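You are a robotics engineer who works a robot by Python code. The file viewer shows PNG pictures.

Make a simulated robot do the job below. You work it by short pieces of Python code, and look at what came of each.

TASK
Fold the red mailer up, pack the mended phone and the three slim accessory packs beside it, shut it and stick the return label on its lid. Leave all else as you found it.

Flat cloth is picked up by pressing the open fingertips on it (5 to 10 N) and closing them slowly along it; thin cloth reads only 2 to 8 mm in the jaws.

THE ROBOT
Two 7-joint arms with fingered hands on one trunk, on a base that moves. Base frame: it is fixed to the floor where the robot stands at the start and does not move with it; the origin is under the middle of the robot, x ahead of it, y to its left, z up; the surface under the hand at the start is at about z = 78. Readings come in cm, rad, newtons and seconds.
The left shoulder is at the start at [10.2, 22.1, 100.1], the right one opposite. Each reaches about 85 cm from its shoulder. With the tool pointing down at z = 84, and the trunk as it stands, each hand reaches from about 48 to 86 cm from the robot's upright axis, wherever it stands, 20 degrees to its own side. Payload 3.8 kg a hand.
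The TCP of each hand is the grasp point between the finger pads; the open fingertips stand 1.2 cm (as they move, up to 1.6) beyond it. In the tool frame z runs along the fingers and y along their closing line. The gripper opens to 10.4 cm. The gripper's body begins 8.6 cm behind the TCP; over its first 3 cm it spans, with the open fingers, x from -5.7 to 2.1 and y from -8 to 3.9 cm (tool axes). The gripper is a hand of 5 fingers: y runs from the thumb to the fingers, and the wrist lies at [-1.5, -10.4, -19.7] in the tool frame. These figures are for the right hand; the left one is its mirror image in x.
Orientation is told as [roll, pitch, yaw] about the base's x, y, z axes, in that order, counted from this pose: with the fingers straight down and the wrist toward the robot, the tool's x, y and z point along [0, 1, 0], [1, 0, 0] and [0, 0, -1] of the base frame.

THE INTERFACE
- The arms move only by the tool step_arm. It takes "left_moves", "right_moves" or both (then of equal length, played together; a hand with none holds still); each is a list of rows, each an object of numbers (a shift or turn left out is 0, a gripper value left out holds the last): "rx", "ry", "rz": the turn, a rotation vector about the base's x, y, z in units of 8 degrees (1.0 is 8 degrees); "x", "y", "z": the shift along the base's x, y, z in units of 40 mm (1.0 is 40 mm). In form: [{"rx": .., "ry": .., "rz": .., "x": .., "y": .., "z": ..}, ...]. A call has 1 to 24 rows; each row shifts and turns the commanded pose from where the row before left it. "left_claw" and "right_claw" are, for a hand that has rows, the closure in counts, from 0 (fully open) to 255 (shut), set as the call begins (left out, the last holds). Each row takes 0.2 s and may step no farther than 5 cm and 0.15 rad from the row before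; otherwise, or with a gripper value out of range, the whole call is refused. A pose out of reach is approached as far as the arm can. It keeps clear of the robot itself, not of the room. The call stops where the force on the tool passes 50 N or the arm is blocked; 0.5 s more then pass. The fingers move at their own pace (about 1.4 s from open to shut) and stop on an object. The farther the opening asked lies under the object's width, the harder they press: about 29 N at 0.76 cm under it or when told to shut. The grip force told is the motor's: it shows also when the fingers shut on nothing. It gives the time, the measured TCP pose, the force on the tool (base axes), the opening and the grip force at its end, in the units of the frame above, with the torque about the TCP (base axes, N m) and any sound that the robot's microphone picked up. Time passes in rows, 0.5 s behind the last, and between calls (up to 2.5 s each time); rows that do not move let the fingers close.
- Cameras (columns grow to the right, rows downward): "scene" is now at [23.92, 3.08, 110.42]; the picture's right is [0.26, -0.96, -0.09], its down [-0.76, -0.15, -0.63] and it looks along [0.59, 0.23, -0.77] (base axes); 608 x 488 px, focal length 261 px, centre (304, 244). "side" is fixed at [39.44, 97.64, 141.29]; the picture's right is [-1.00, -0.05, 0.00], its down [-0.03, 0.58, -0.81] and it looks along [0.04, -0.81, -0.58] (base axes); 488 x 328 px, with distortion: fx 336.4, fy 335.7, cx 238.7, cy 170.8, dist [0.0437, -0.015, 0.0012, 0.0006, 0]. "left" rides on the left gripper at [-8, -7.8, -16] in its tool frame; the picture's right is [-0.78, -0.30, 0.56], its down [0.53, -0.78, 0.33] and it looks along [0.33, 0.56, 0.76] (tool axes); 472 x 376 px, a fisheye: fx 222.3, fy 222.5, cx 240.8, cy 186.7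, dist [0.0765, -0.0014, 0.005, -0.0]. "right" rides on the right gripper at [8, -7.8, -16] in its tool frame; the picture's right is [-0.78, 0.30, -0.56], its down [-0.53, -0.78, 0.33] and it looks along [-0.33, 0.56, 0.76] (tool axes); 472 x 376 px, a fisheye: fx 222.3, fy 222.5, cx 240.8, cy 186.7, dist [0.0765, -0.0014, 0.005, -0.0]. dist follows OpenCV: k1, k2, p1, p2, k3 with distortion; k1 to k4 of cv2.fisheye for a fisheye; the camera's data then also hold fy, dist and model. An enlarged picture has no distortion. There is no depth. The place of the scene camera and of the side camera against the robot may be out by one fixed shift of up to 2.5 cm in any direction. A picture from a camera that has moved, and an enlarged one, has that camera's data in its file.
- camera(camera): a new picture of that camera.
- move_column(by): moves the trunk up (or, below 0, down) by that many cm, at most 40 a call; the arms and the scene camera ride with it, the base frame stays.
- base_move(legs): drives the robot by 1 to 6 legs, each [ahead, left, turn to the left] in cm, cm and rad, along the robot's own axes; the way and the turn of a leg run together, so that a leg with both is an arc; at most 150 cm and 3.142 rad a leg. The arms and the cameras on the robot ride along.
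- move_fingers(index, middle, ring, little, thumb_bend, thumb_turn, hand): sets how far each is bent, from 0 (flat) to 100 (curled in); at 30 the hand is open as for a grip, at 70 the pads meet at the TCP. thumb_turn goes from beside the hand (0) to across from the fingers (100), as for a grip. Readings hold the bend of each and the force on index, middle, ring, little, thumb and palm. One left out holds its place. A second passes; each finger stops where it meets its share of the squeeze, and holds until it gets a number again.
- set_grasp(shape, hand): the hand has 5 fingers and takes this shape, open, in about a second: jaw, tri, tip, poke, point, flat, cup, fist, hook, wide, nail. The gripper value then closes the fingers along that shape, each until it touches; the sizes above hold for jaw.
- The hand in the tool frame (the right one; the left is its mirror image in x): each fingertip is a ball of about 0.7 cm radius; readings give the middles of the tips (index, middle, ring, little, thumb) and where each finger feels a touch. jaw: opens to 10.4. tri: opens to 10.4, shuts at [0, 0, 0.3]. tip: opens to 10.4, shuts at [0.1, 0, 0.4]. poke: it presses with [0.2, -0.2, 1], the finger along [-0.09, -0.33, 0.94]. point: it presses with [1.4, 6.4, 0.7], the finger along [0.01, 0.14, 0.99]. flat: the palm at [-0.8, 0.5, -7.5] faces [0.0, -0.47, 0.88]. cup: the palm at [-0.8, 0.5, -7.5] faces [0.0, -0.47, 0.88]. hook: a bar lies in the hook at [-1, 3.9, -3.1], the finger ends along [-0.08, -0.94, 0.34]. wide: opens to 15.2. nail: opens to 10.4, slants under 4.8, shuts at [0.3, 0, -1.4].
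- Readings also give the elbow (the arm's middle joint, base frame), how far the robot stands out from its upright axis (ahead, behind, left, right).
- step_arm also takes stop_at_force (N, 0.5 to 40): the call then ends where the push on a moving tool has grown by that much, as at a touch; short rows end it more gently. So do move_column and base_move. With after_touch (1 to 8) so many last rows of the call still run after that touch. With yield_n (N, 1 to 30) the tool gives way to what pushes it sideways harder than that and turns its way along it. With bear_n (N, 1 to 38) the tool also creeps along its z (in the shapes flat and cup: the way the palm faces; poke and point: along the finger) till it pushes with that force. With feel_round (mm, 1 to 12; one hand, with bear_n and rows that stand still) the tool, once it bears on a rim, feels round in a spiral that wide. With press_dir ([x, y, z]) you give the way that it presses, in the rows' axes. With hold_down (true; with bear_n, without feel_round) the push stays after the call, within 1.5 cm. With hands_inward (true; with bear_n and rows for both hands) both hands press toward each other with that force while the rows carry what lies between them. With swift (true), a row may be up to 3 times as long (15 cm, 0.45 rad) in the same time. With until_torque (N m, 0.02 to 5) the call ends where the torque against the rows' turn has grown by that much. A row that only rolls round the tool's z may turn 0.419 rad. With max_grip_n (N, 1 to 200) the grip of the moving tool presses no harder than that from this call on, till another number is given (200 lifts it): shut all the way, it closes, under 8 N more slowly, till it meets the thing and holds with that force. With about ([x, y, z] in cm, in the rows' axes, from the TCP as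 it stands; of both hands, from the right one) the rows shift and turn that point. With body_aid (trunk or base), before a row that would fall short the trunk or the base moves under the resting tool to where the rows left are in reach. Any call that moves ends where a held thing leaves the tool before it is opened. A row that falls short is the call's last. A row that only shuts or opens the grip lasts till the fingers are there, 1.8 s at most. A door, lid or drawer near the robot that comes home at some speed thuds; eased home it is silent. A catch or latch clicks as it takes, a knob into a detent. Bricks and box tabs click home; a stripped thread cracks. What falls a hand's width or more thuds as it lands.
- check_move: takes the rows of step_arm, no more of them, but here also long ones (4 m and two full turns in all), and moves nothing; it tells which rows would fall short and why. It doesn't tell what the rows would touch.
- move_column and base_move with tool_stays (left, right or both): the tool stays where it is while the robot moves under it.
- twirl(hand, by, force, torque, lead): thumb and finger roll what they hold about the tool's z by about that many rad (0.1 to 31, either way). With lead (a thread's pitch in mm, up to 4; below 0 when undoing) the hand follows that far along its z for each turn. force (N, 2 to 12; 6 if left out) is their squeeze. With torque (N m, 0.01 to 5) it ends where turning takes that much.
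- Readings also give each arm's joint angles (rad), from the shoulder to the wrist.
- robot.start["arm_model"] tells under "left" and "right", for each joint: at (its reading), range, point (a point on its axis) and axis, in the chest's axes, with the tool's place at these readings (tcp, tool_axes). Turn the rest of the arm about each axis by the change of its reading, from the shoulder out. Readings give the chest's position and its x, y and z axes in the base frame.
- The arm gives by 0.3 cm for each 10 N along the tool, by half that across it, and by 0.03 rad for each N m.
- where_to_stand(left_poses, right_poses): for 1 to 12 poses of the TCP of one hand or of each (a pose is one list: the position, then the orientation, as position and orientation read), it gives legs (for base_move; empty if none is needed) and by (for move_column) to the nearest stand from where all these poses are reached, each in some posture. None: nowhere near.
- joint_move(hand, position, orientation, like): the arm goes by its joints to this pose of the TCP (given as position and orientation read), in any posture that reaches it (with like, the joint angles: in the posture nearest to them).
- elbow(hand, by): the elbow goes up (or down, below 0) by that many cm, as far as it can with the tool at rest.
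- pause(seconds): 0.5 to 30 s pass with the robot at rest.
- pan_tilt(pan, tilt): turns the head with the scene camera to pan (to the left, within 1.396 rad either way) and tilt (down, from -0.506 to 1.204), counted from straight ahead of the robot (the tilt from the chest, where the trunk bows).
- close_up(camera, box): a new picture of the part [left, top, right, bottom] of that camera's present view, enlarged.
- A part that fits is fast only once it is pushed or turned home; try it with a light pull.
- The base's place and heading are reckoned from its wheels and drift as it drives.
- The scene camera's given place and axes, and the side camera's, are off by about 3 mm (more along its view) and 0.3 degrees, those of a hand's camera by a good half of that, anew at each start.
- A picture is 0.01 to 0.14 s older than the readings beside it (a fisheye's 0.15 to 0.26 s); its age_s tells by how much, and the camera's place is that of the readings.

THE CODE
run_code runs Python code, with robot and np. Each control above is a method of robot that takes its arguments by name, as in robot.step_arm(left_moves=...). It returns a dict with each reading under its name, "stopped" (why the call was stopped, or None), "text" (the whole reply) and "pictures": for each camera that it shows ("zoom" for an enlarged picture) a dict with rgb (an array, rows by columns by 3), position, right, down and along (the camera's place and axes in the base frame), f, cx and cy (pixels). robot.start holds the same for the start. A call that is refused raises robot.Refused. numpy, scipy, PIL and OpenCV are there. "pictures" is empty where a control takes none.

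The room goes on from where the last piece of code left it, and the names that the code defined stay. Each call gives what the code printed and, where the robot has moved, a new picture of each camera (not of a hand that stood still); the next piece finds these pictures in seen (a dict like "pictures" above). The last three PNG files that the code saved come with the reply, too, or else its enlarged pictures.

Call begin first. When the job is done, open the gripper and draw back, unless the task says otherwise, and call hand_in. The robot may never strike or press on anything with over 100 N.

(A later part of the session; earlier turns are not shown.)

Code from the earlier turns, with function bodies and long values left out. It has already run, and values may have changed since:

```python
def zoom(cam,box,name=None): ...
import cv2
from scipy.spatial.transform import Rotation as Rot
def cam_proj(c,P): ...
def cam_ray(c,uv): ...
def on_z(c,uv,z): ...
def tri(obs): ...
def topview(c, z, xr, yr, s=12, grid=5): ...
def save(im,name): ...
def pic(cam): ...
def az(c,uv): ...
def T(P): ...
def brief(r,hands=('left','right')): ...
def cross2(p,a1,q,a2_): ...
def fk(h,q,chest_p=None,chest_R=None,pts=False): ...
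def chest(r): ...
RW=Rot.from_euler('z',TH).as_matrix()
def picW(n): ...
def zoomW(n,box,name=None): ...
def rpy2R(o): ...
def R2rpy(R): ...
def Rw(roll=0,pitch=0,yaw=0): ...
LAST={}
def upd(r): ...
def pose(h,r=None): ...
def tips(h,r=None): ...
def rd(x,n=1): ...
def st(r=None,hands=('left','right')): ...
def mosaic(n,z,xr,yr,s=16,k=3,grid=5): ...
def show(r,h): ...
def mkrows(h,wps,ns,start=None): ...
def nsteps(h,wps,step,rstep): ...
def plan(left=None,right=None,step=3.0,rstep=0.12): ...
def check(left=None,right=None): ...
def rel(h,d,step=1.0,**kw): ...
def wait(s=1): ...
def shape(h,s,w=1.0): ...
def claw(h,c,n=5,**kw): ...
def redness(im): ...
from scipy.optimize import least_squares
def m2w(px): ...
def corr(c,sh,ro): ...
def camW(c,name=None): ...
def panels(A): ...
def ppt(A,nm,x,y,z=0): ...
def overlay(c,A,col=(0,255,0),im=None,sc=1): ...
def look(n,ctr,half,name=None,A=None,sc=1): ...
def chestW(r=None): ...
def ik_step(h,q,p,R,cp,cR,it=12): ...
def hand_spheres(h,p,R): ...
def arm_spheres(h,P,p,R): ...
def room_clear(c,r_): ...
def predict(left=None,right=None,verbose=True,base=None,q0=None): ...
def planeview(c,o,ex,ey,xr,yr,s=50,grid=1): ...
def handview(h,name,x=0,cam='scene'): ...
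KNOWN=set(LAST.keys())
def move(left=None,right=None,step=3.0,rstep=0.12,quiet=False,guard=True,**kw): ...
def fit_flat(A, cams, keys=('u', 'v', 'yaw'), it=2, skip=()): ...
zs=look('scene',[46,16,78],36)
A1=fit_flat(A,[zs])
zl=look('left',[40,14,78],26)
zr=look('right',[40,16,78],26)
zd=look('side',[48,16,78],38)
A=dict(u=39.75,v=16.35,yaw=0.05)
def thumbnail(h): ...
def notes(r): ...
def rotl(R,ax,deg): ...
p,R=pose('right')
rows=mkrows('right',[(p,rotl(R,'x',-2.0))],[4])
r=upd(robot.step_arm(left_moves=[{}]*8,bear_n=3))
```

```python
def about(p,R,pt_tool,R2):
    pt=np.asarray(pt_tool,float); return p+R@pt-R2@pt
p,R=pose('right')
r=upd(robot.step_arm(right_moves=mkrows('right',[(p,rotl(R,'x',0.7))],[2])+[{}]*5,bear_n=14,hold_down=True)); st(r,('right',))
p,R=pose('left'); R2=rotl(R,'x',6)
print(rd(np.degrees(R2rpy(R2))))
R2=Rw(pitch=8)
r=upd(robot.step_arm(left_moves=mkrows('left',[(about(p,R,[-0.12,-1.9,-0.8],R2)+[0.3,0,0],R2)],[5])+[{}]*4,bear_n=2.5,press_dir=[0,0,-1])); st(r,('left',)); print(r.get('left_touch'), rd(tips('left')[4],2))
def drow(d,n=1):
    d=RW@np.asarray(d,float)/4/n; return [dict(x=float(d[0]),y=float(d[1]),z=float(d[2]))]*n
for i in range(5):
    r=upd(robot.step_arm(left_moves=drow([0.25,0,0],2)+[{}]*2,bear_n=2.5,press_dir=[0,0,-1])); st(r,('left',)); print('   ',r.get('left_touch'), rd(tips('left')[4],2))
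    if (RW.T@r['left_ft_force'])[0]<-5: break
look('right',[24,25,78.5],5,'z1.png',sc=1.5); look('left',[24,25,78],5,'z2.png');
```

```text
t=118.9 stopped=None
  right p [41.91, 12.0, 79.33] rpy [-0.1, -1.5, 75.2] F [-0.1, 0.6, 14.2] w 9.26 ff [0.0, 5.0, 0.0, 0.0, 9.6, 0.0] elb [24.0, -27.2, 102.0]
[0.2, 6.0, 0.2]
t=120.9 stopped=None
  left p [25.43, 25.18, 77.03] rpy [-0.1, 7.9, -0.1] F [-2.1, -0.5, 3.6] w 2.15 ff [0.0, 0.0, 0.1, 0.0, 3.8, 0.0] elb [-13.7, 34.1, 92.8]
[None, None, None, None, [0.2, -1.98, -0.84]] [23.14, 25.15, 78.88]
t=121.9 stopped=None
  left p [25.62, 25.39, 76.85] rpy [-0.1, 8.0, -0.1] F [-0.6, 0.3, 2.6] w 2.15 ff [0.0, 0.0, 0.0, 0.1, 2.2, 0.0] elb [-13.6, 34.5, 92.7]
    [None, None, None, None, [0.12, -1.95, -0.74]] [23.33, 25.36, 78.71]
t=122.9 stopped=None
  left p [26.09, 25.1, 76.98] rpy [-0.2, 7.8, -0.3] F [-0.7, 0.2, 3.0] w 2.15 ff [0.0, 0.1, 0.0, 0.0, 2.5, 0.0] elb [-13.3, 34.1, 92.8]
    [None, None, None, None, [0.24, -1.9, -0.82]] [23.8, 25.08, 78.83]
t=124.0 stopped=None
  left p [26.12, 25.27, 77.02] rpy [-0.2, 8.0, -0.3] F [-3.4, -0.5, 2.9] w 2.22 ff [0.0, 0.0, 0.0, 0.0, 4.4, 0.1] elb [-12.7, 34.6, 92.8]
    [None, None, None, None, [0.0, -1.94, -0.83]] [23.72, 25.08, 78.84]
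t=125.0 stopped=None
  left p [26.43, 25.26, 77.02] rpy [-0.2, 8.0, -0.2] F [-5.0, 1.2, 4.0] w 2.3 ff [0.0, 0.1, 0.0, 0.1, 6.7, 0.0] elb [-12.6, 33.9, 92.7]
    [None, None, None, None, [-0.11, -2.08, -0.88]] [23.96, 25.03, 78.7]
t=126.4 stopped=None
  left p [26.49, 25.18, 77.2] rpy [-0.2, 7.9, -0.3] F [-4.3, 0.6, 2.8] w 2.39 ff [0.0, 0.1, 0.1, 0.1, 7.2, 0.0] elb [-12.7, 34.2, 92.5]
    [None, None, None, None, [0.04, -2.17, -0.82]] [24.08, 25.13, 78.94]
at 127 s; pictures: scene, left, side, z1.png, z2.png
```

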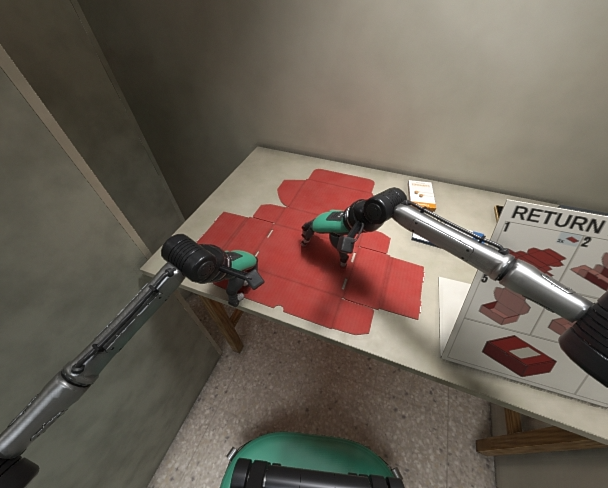

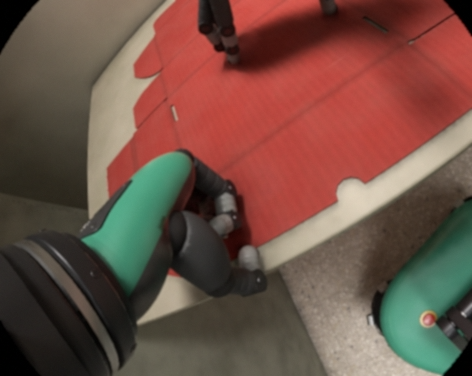

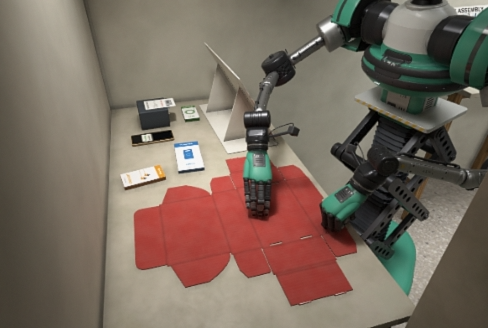

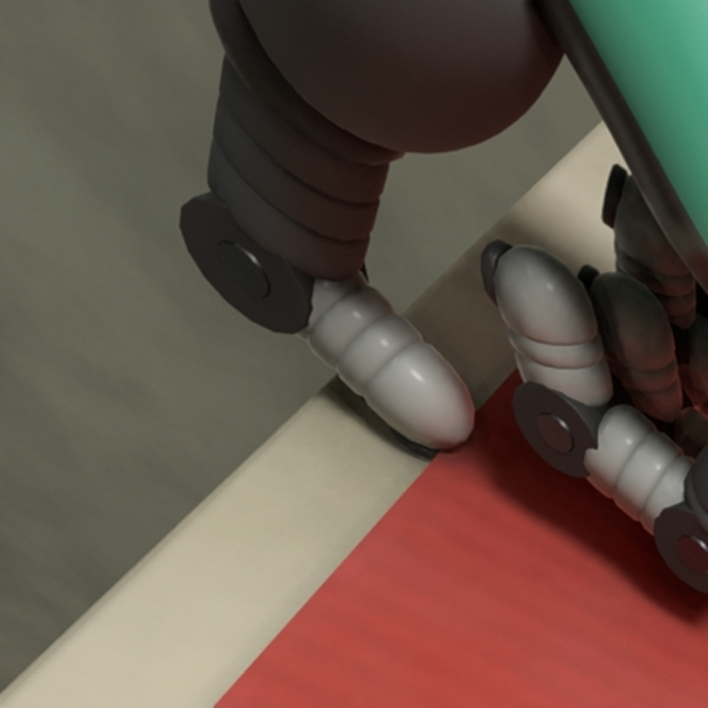

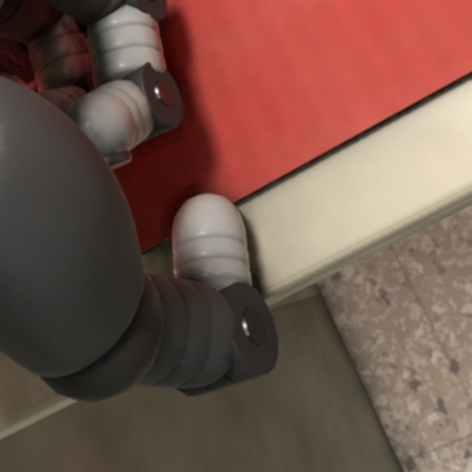

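```python
def arcrows(Rr,a0,a1,n,inward,extra=0.0):
    # point at radius Rr from a horizontal crease; inward = unit vector toward the crease when flat
    inward=np.asarray(inward,float); a=np.radians(np.linspace(a0,a1,n+1)); rr=np.linspace(Rr,Rr-extra,n+1)
    P=-np.outer(rr*np.cos(a),inward)+np.outer(rr*np.sin(a),[0,0,1]); rows=[]
    for d in np.diff(P,axis=0): rows+=drow(d)
    return rows
r=upd(robot.step_arm(left_moves=arcrows(7.73,0,15,8,[1,0,0])+[{}]*3)); st(r); print('   ',r.get('left_touch'), rd(tips('left')[4],2))
look('right',[24,25,79.5],6,'z1.png',sc=1.5); look('scene',[30,16,80],24,'z2.png',sc=1.5);
```

```text
t=132.1 stopped=None
  left p [27.02, 25.23, 79.1] rpy [-0.3, 7.9, -0.2] F [-0.7, -0.3, 0.6] w 2.22 ff [0.1, 0.0, 0.1, 0.0, 0.1, 0.0] elb [-11.6, 34.4, 92.7]
  right p [41.97, 11.86, 79.21] rpy [-0.1, -1.5, 75.0] F [2.0, 0.5, 13.5] w 9.26 ff [0.0, 4.7, 0.1, 0.0, 8.2, 0.0] elb [24.1, -27.2, 101.8]
    None [24.74, 25.03, 80.85]
at 133 s; pictures: scene, left, side, z1.png, z2.png
```

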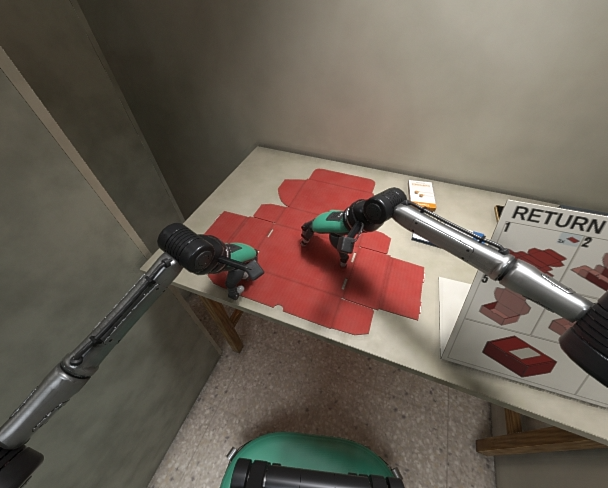

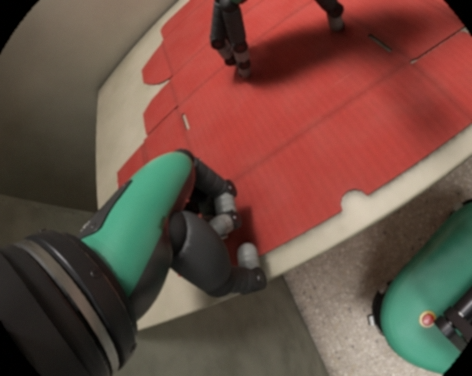

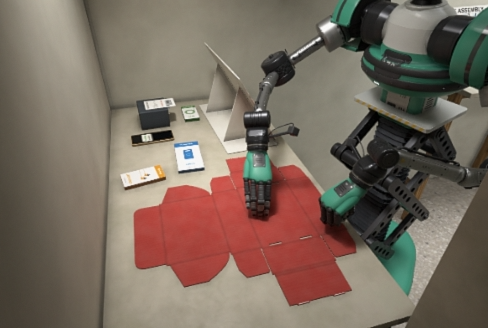

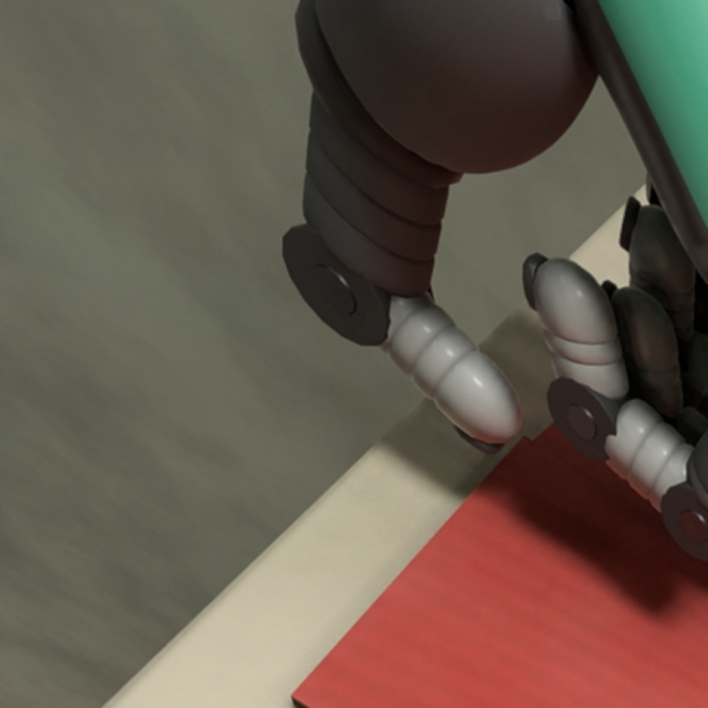

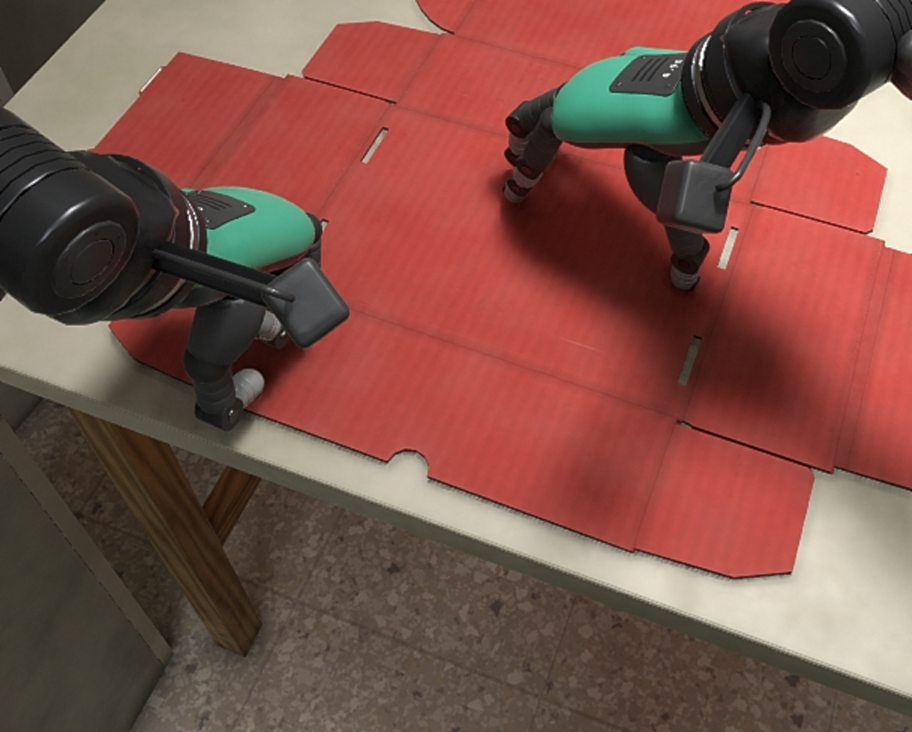

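```python
zs=look('scene',[36,16,78],30); zd=look('side',[36,16,78],30); zl=look('left',[28,15,78],14)
A1=fit_flat(A,[zs,zd],keys=('u','v','yaw','F'))
save(overlay(zs,A1,sc=1.5),'z1.png'); save(overlay(zd,A1,sc=1.5),'z2.png'); save(overlay(zl,A1,sc=1.5),'z3.png')
```

```text
fit 332 rms 1.47 {'u': 40.0, 'v': 16.38, 'yaw': -0.55, 'F': 1.13}
at 135 s; pictures: z1.png, z2.png, z3.png
```

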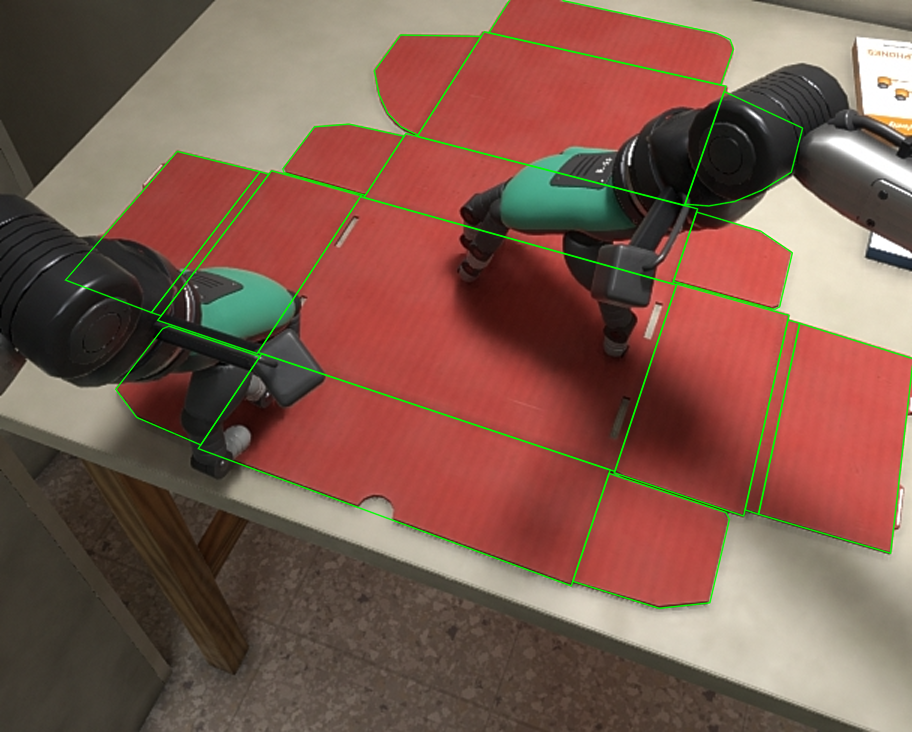

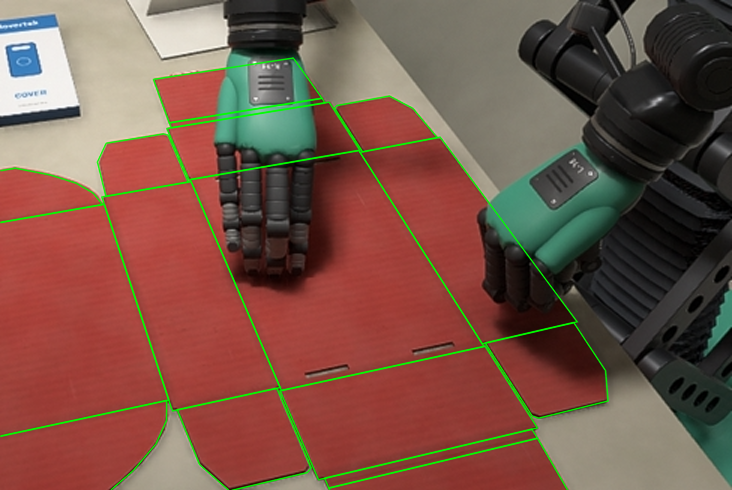

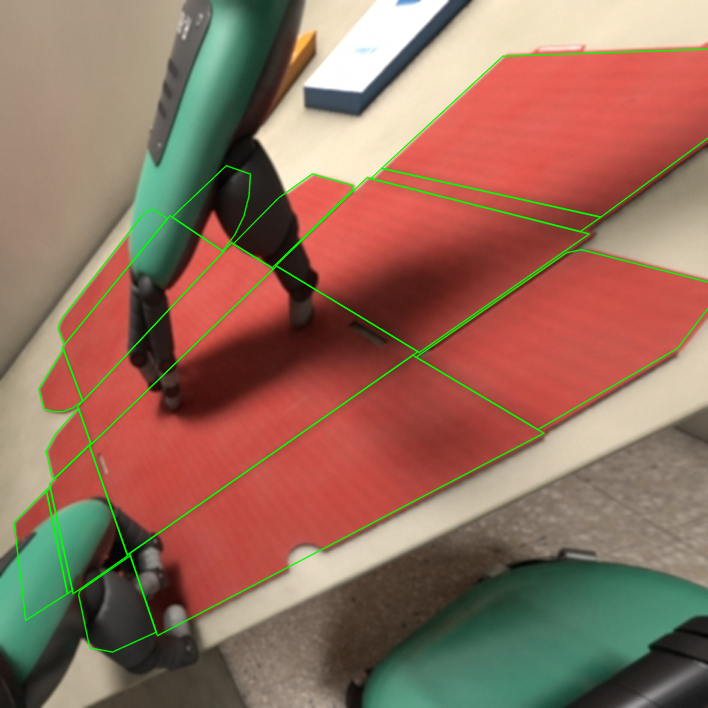

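```python
A=A1; A['F']=0
r=upd(robot.step_arm(right_moves=[{}]*8,bear_n=25,hold_down=True)); st(r,('right',))
move(left=[([25.3,22,79.5],Rw(pitch=4)),([25.6,22,77.7],Rw(pitch=4))],step=1.5)
def tch(h,r=None):
    r=r or LAST; return [(i,t) for i,t in enumerate(r.get(h+'_touch') or []) if t is not None]
def s1(h,i=4,r=None):
    r=r or LAST; print(h,'tip',rd(tips(h,r)[i],2),'F',rd(RW.T@r[h+'_ft_force']),'ff',r[h+'_finger forces'],tch(h,r),r['stopped'] or '')
r=upd(robot.step_arm(left_moves=[{}]*10,bear_n=2.5,press_dir=[0,0,-1])); s1('left')
for i in range(8):
    r=upd(robot.step_arm(left_moves=drow([0.2,0,0],2)+[{}]*2,bear_n=2.0,press_dir=[0,0,-1])); s1('left')
    if (RW.T@r['left_ft_force'])[0]<-4: break
for a0 in (0,4,8):
    r=upd(robot.step_arm(left_moves=arcrows(7.73,a0,a0+4,6,[1,0,0])+[{}]*2,bear_n=3.5,press_dir=list(RW@[1,0,0]))); s1('left')
    if r['left_finger forces'][4]<1: break
look('right',[24,22,79.5],6,'z1.png',sc=1.5);
```

```text
t=138.7 stopped=None
  right p [41.96, 11.89, 79.19] rpy [-0.2, -1.5, 75.0] F [-0.1, -2.1, 24.3] w 9.21 ff [0.0, 10.0, 0.1, 0.1, 14.8, 0.0] elb [23.7, -26.8, 102.1]
t=141.0 stopped=None
  left p [25.85, 21.96, 77.64] rpy [0.0, 4.2, -0.1] F [0.2, -1.0, 0.5] w 2.22 ff [0.0, 0.0, 0.0, 0.0, 0.0, 0.1] elb [-14.0, 33.1, 92.3]
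left tip [23.49, 21.8, 78.71] F [-1.0, -0.3, 2.9] ff [0.1, 0.0, 0.1, 0.0, 3.3, 0.1] [(4, [0.05, -1.99, -0.74])] 
left tip [23.69, 21.8, 78.69] F [-1.3, 0.5, 2.8] ff [0.1, 0.0, 0.0, 0.0, 2.2, 0.0] [(4, [0.19, -1.98, -0.82])] 
left tip [23.71, 21.86, 78.72] F [0.1, 0.6, 1.3] ff [0.1, 0.1, 0.0, 0.1, 1.4, 0.0] [(4, [0.24, -2.05, -0.86])] 
left tip [24.08, 21.89, 78.71] F [-0.6, 0.1, 2.3] ff [0.1, 0.1, 0.0, 0.0, 2.3, 0.1] [(4, [0.03, -1.85, -0.87])] 
left tip [23.95, 21.92, 78.89] F [-3.7, 0.1, 2.2] ff [0.0, 0.0, 0.1, 0.0, 3.9, 0.0] [(4, [0.08, -2.07, -0.9])] 
left tip [24.08, 21.88, 78.78] F [-5.2, -0.3, 2.0] ff [0.0, 0.0, 0.0, 0.0, 6.6, 0.1] [(4, [0.06, -2.12, -0.84])] 
left tip [24.12, 21.75, 79.16] F [-3.7, -0.5, 0.5] ff [0.1, 0.0, 0.0, 0.1, 3.0, 0.0] [(4, [0.24, -2.1, -0.71])] 
left tip [24.56, 21.81, 79.84] F [-1.6, 0.8, -0.5] ff [0.0, 0.1, 0.0, 0.1, 0.0, 0.0] [(4, [0.24, -2.1, -0.71])]
at 153 s; pictures: scene, left, side, z1.png
```

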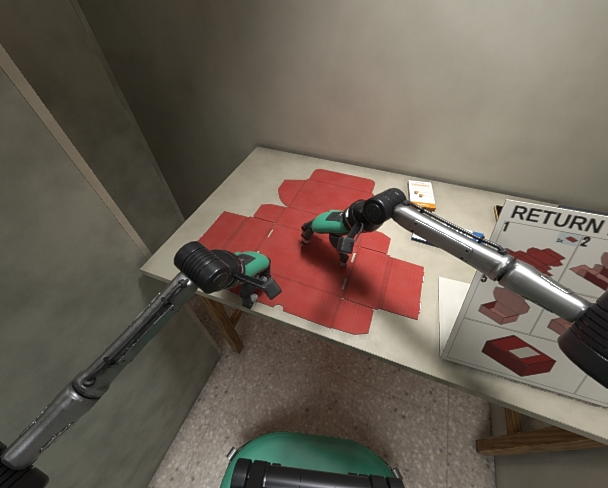

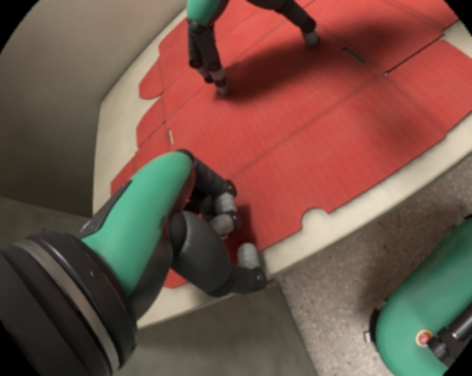

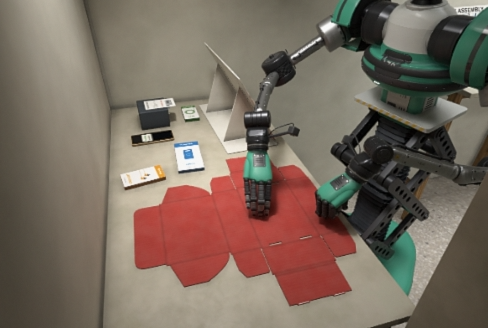

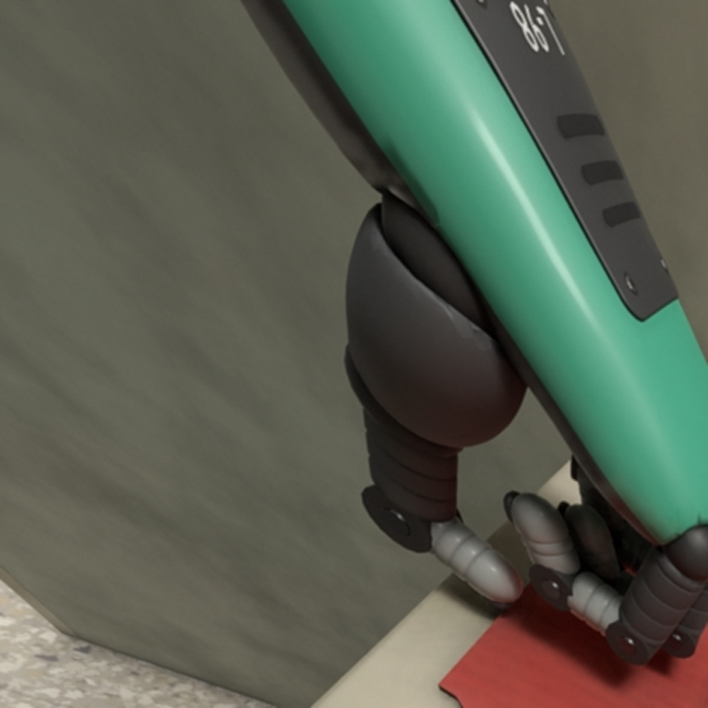

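```python
rel('left',[-2,0,5],step=2)
shape('left','point',2.5); print(LAST['left_fingertips'],LAST['left_bend'])
def tipto(h,P,R,i=0): return (np.asarray(P,float)-R@np.array(LAST[h+'_fingertips'][i]),R)
A=fit_flat(A,[look('scene',[36,16,78],30),look('side',[36,16,78],30)],keys=('u','v','yaw','F'))
e=ppt(A,'F',7.73,-5.5); print(e)
Rp=Rw(pitch=8,yaw=-10)
predict(left=[tipto('left',[e[0]-1.2,e[1],83],Rp),tipto('left',[e[0]-1.2,e[1],79.3],Rp)])
```

```text
t=156.5 stopped=None
  left p [24.89, 22.1, 83.28] rpy [-0.0, 4.0, -0.1] F [0.2, -0.7, -0.4] w 2.23 ff [0.0, 0.0, 0.1, 0.0, 0.1, 0.0] elb [-13.2, 34.2, 92.8]
[[-1.43, 6.2, -0.07], [0.96, -0.67, -5.7], [2.54, -0.98, -6.31], [3.72, -0.98, -6.73], [-1.79, 2.98, -2.61]] [29.0, 100.0, 100.0, 100.0, 100.0, 87.0]
fit 338 rms 1.38 {'u': 40.0, 'v': 16.39, 'yaw': -0.57, 'F': 0.98}
[24.55661282 22.04391388 78.38220923]
 pred left err 0.000 q [-0.14, 0.76, -0.18, 2.34, 0.59, -1.3, 0.18] elb [-20.8, 36.8, 96.0] {'part': 7.9, 'table': 8.3}
 pred arm-arm 13.2
at 161 s; pictures: scene, left, side, 257_zoom.png, 259_zoom.png
```

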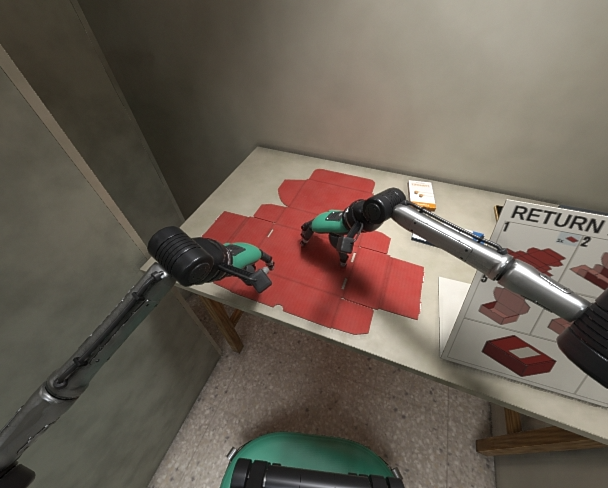

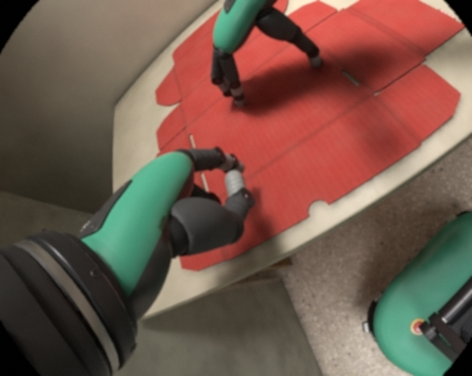

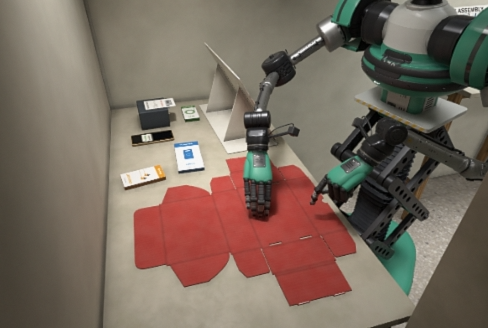

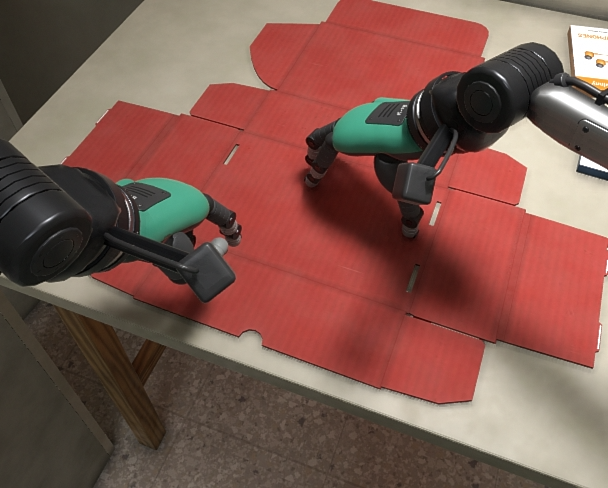

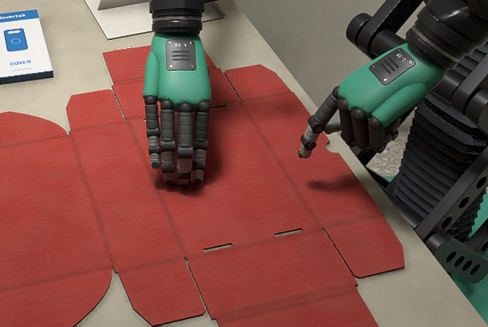

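```python
Rp=Rw(pitch=8,yaw=0)
move(left=[tipto('left',[e[0]-1.3,e[1],83],Rp),tipto('left',[e[0]-1.3,e[1],79.4],Rp)],step=2)
r=upd(robot.step_arm(left_moves=[{}]*10,bear_n=2.5,press_dir=[0,0,-1])); s1('left',0); print(r['left_fingertips'][0])
z=look('right',tips('left')[0]+[0,0,2],7); save(planeview(z,tips('left')[0],np.array([1,0,0]),np.array([0,0,-1]),(-7,4),(-8,2),s=70),'z1.png')
```

```text
t=164.5 stopped=None
  left p [16.97, 23.45, 80.03] rpy [-0.1, 7.9, -0.1] F [0.1, -0.4, 0.4] w 0.01 ff [0.0, 0.1, 0.0, 0.1, 0.0, 0.1] elb [-20.9, 35.6, 95.0]
left tip [23.15, 22.09, 78.74] F [-1.2, -1.0, 3.7] ff [2.8, 0.1, 0.0, 0.1, 0.1, 0.1] [(0, [-1.36, 6.69, 0.55])] 
[-1.43, 6.2, -0.07]
at 167 s; pictures: scene, left, side, z1.png
```

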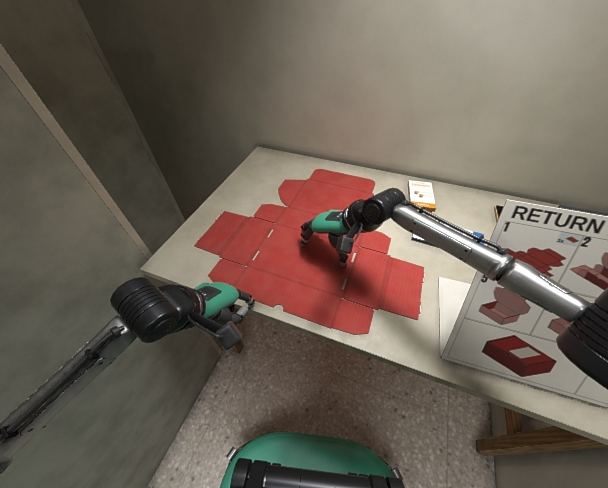

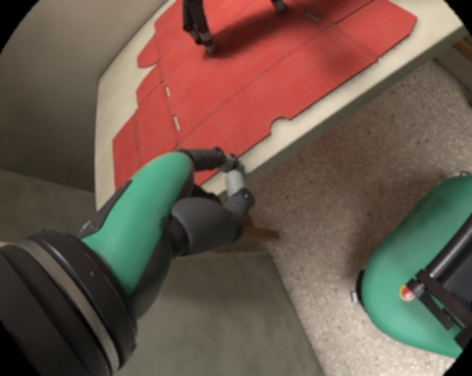

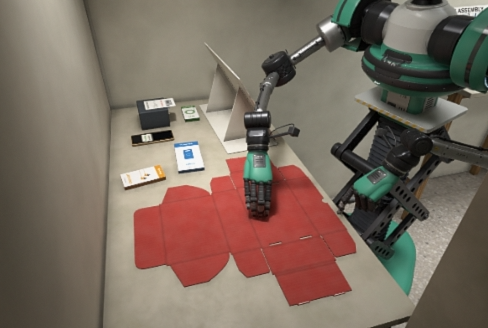

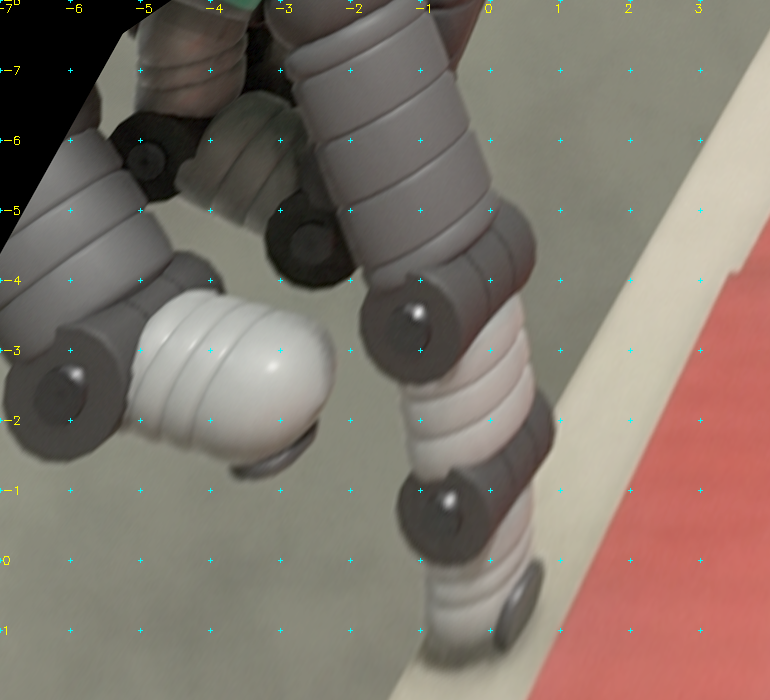

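```python
def poserows(h,pts,Rs,ptool):
    # path of a tool point (relative to its present place) with orientations
    p,R=pose(h); R=Rs[0]; ptool=np.asarray(ptool,float); wps=[(np.asarray(d,float)-Q@ptool,Q) for d,Q in zip(pts,Rs)]
    return mkrows(h,wps[1:],[1]*(len(wps)-1),start=wps[0])
NP=[-1.4,6.75,0.45]
rows=poserows('left',[[0,0,0]]*3,[Rw(pitch=x) for x in (8,5,2)],NP)
r=upd(robot.step_arm(left_moves=rows+[{}]*4,bear_n=2,press_dir=[0,0,-1])); s1('left',0)
for i in range(8):
    r=upd(robot.step_arm(left_moves=drow([0.2,0,0],2)+[{}]*2,bear_n=2.0,press_dir=[0,0,-1])); s1('left',0)
    if (RW.T@r['left_ft_force'])[0]<-3.5: break
def arcp(Rr,a,inward): a=np.radians(a); return -Rr*np.cos(a)*np.asarray(inward,float)+[0,0,Rr*np.sin(a)]
for a0,a1,p0,p1 in ((0,3,2,-3),(3,7,-3,-13),(7,12,-13,-25)):
    n=8; rows=poserows('left',[arcp(7.73,a,[1,0,0]) for a in np.linspace(a0,a1,n+1)],[Rw(pitch=x) for x in np.linspace(p0,p1,n+1)],NP)
    r=upd(robot.step_arm(left_moves=rows+[{}]*2,bear_n=3,press_dir=list(RW@[1,0,0]))); s1('left',0)
    if r['left_finger forces'][0]<0.3: break
z=look('right',tips('left')[0]+[0,0,2],7); save(planeview(z,tips('left')[0],np.array([1,0,0]),np.array([0,0,-1]),(-7,4),(-8,2),s=70),'z1.png')
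```

```text
left tip [23.13, 22.19, 78.53] F [0.3, -0.1, 1.7] ff [0.9, 0.0, 0.0, 0.1, 0.1, 0.0] [(0, [-1.4, 6.24, 0.54])] 
left tip [23.28, 22.13, 78.52] F [-0.7, -0.1, 1.0] ff [1.2, 0.0, 0.1, 0.0, 0.0, 0.0] [(0, [-1.39, 6.34, 0.64])] 
left tip [23.71, 21.92, 78.58] F [-1.7, -0.0, 1.7] ff [2.6, 0.1, 0.0, 0.1, 0.1, 0.0] [(0, [-1.42, 6.31, 0.6])] 
left tip [23.75, 21.98, 78.61] F [-1.0, 0.2, 3.5] ff [3.1, 0.0, 0.0, 0.0, 0.0, 0.0] [(0, [-1.51, 6.4, 0.53])] 
left tip [23.91, 22.07, 78.52] F [-1.2, -0.8, 1.3] ff [2.6, 0.0, 0.0, 0.1, 0.0, 0.0] [(0, [-1.29, 6.45, 0.38])] 
left tip [23.86, 22.12, 78.51] F [-3.2, 0.0, 4.2] ff [5.9, 0.1, 0.0, 0.1, 0.0, 0.0] [(0, [-1.3, 6.52, 0.41])] 
left tip [23.95, 22.1, 78.65] F [-4.1, 0.5, 1.2] ff [6.0, 0.0, 0.0, 0.1, 0.0, 0.1] [(0, [-1.11, 6.59, 0.36])] 
left tip [24.01, 22.12, 78.85] F [-5.7, 0.5, -1.2] ff [4.6, 0.0, 0.1, 0.0, 0.0, 0.1] [(0, [-1.08, 7.0, 0.38])] 
left tip [24.23, 22.13, 79.43] F [-0.1, 0.7, 0.0] ff [0.0, 0.0, 0.1, 0.0, 0.0, 0.0] [(0, [-1.08, 7.0, 0.38])]
at 182 s; pictures: scene, left, side, z1.png
```

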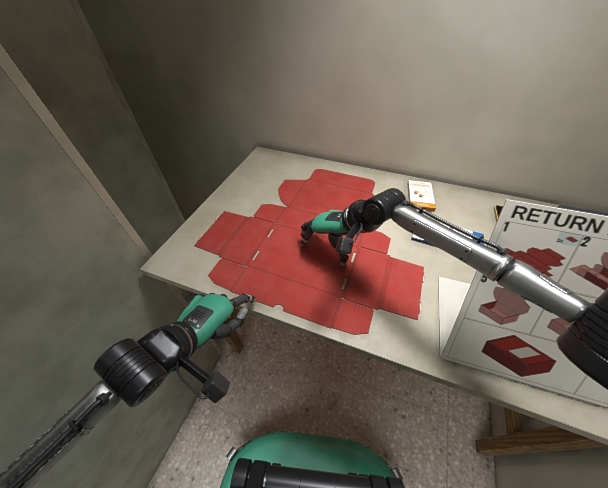

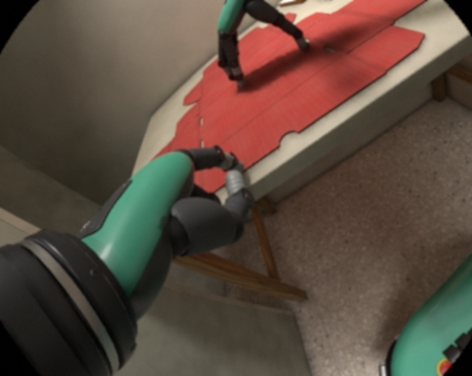

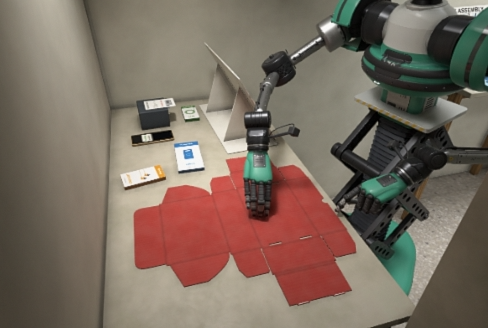

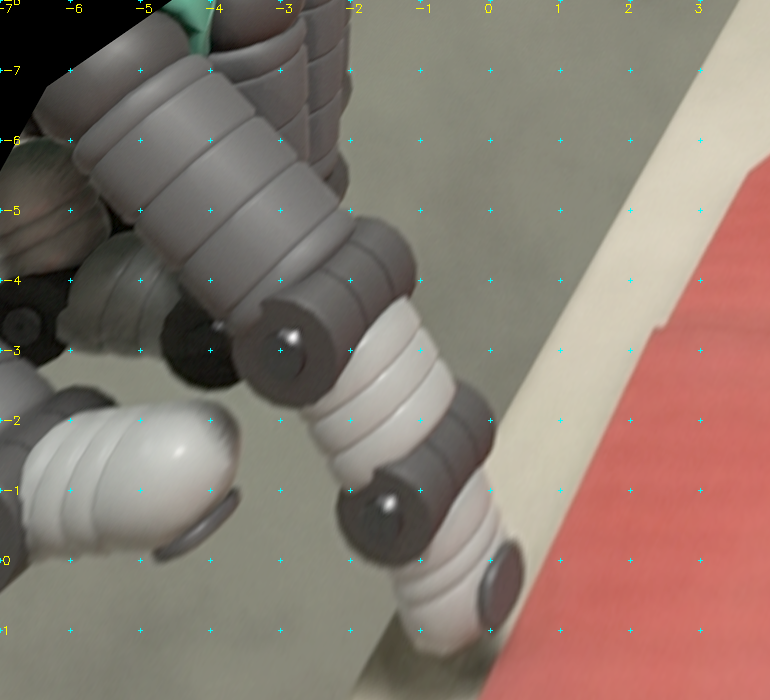

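```python
import os
_zoom=zoom
zs=look('scene',[30,16,78],22); zd=look('side',[30,16,78],24); zl=look('left',[25,12,78],9)
A1=fit_flat(A,[zs,zd],keys=('u','v','yaw','F'))
save(zl['rgb'],'z3.png'); look('side',[27,30,78],7,'z1.png',sc=1.5); look('scene',[25,14,78],8,'z2.png',sc=1.5);
```

```text
fit 210 rms 2.14 {'u': 40.02, 'v': 16.37, 'yaw': -0.61, 'F': 0.67}
at 186 s; pictures: z3.png, z1.png, z2.png
```

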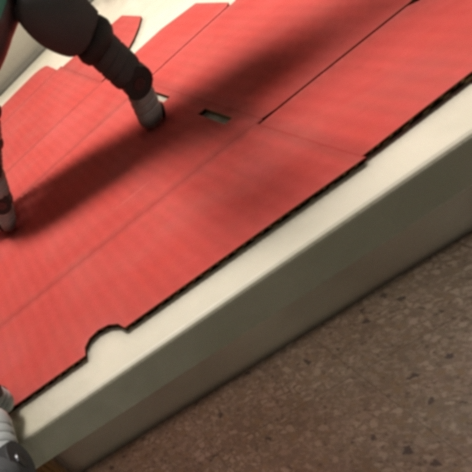

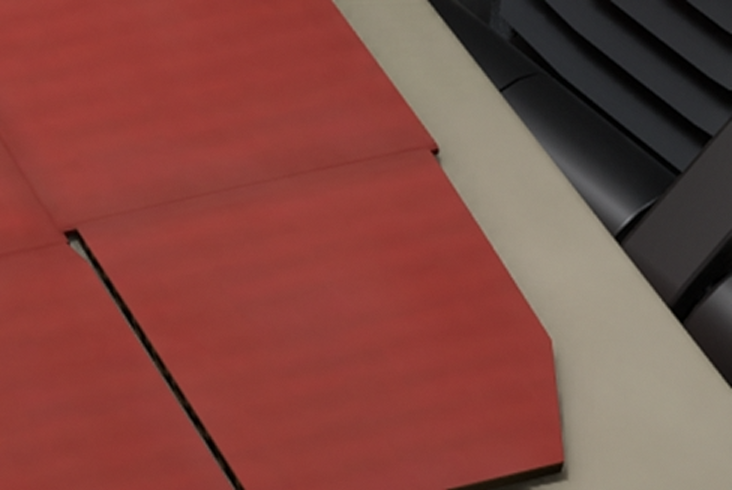

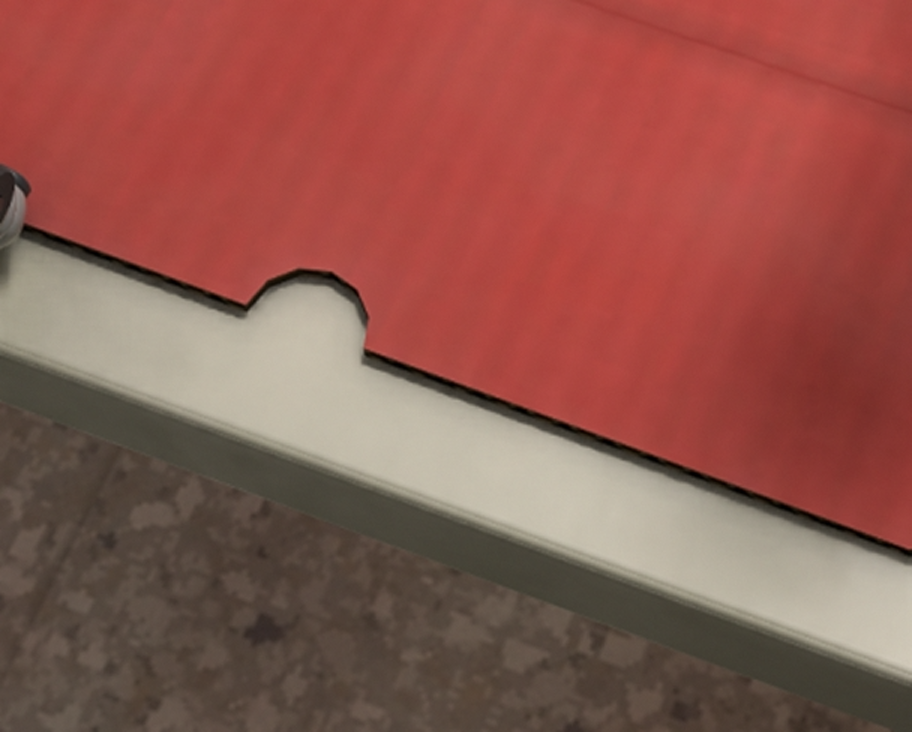

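```python
rel('left',[-3,0,7],step=2)
move(left=tipto('left',[14,25,86],Rw(pitch=-30)))
r=upd(robot.step_arm(right_moves=[{}]*6+drow([-6,1.5,0],12)+[{}]*3,bear_n=10,hold_down=True)); st(r,('right',))
A.update(u=34.0,v=17.9,F=0)
zs=look('scene',[38,17,78],34); zd=look('side',[38,17,78],34)
A=fit_flat(A,[zs,zd],it=3); save(overlay(zs,A,sc=1.5),'z1.png')
```

```text
NOTE left hand out of reach, approached as far as the arm can: row 3 (row 3: joint 4 at its end (1 is at the shoulder); short by 2.2 cm and 0.0 rad)
t=188.4 stopped=None
  left p [16.46, 23.27, 81.38] rpy [0.0, -13.2, -0.2] F [-0.0, 0.2, -0.3] w 9.59 ff [0.0, 0.0, 0.1, 0.1, 0.0, 0.0] elb [-29.9, 33.0, 98.5]
  NOTE left hand out of reach, approached as far as the arm can: row 1 (row 1: joint 4 at its end (1 is at the shoulder); short by 2.9 cm and 0.087 rad)
t=189.1 stopped=None
  left p [16.31, 23.64, 81.33] rpy [-0.2, -13.9, -0.0] F [0.4, -0.6, -0.3] w 9.59 ff [0.0, 0.0, 0.0, 0.0, 0.1, 0.1] elb [-30.4, 32.9, 98.8]
t=193.8 stopped=None
  right p [36.37, 13.33, 79.32] rpy [-0.3, -1.5, 75.1] F [3.9, -0.4, 10.4] w 9.25 ff [0.0, 4.4, 0.0, 0.1, 5.9, 0.1] elb [22.8, -28.4, 100.7]
fit 262 rms 2.71 {'u': 32.49, 'v': 17.24, 'yaw': -0.62}
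at 194 s; pictures: scene, right, left, side, z1.png
```

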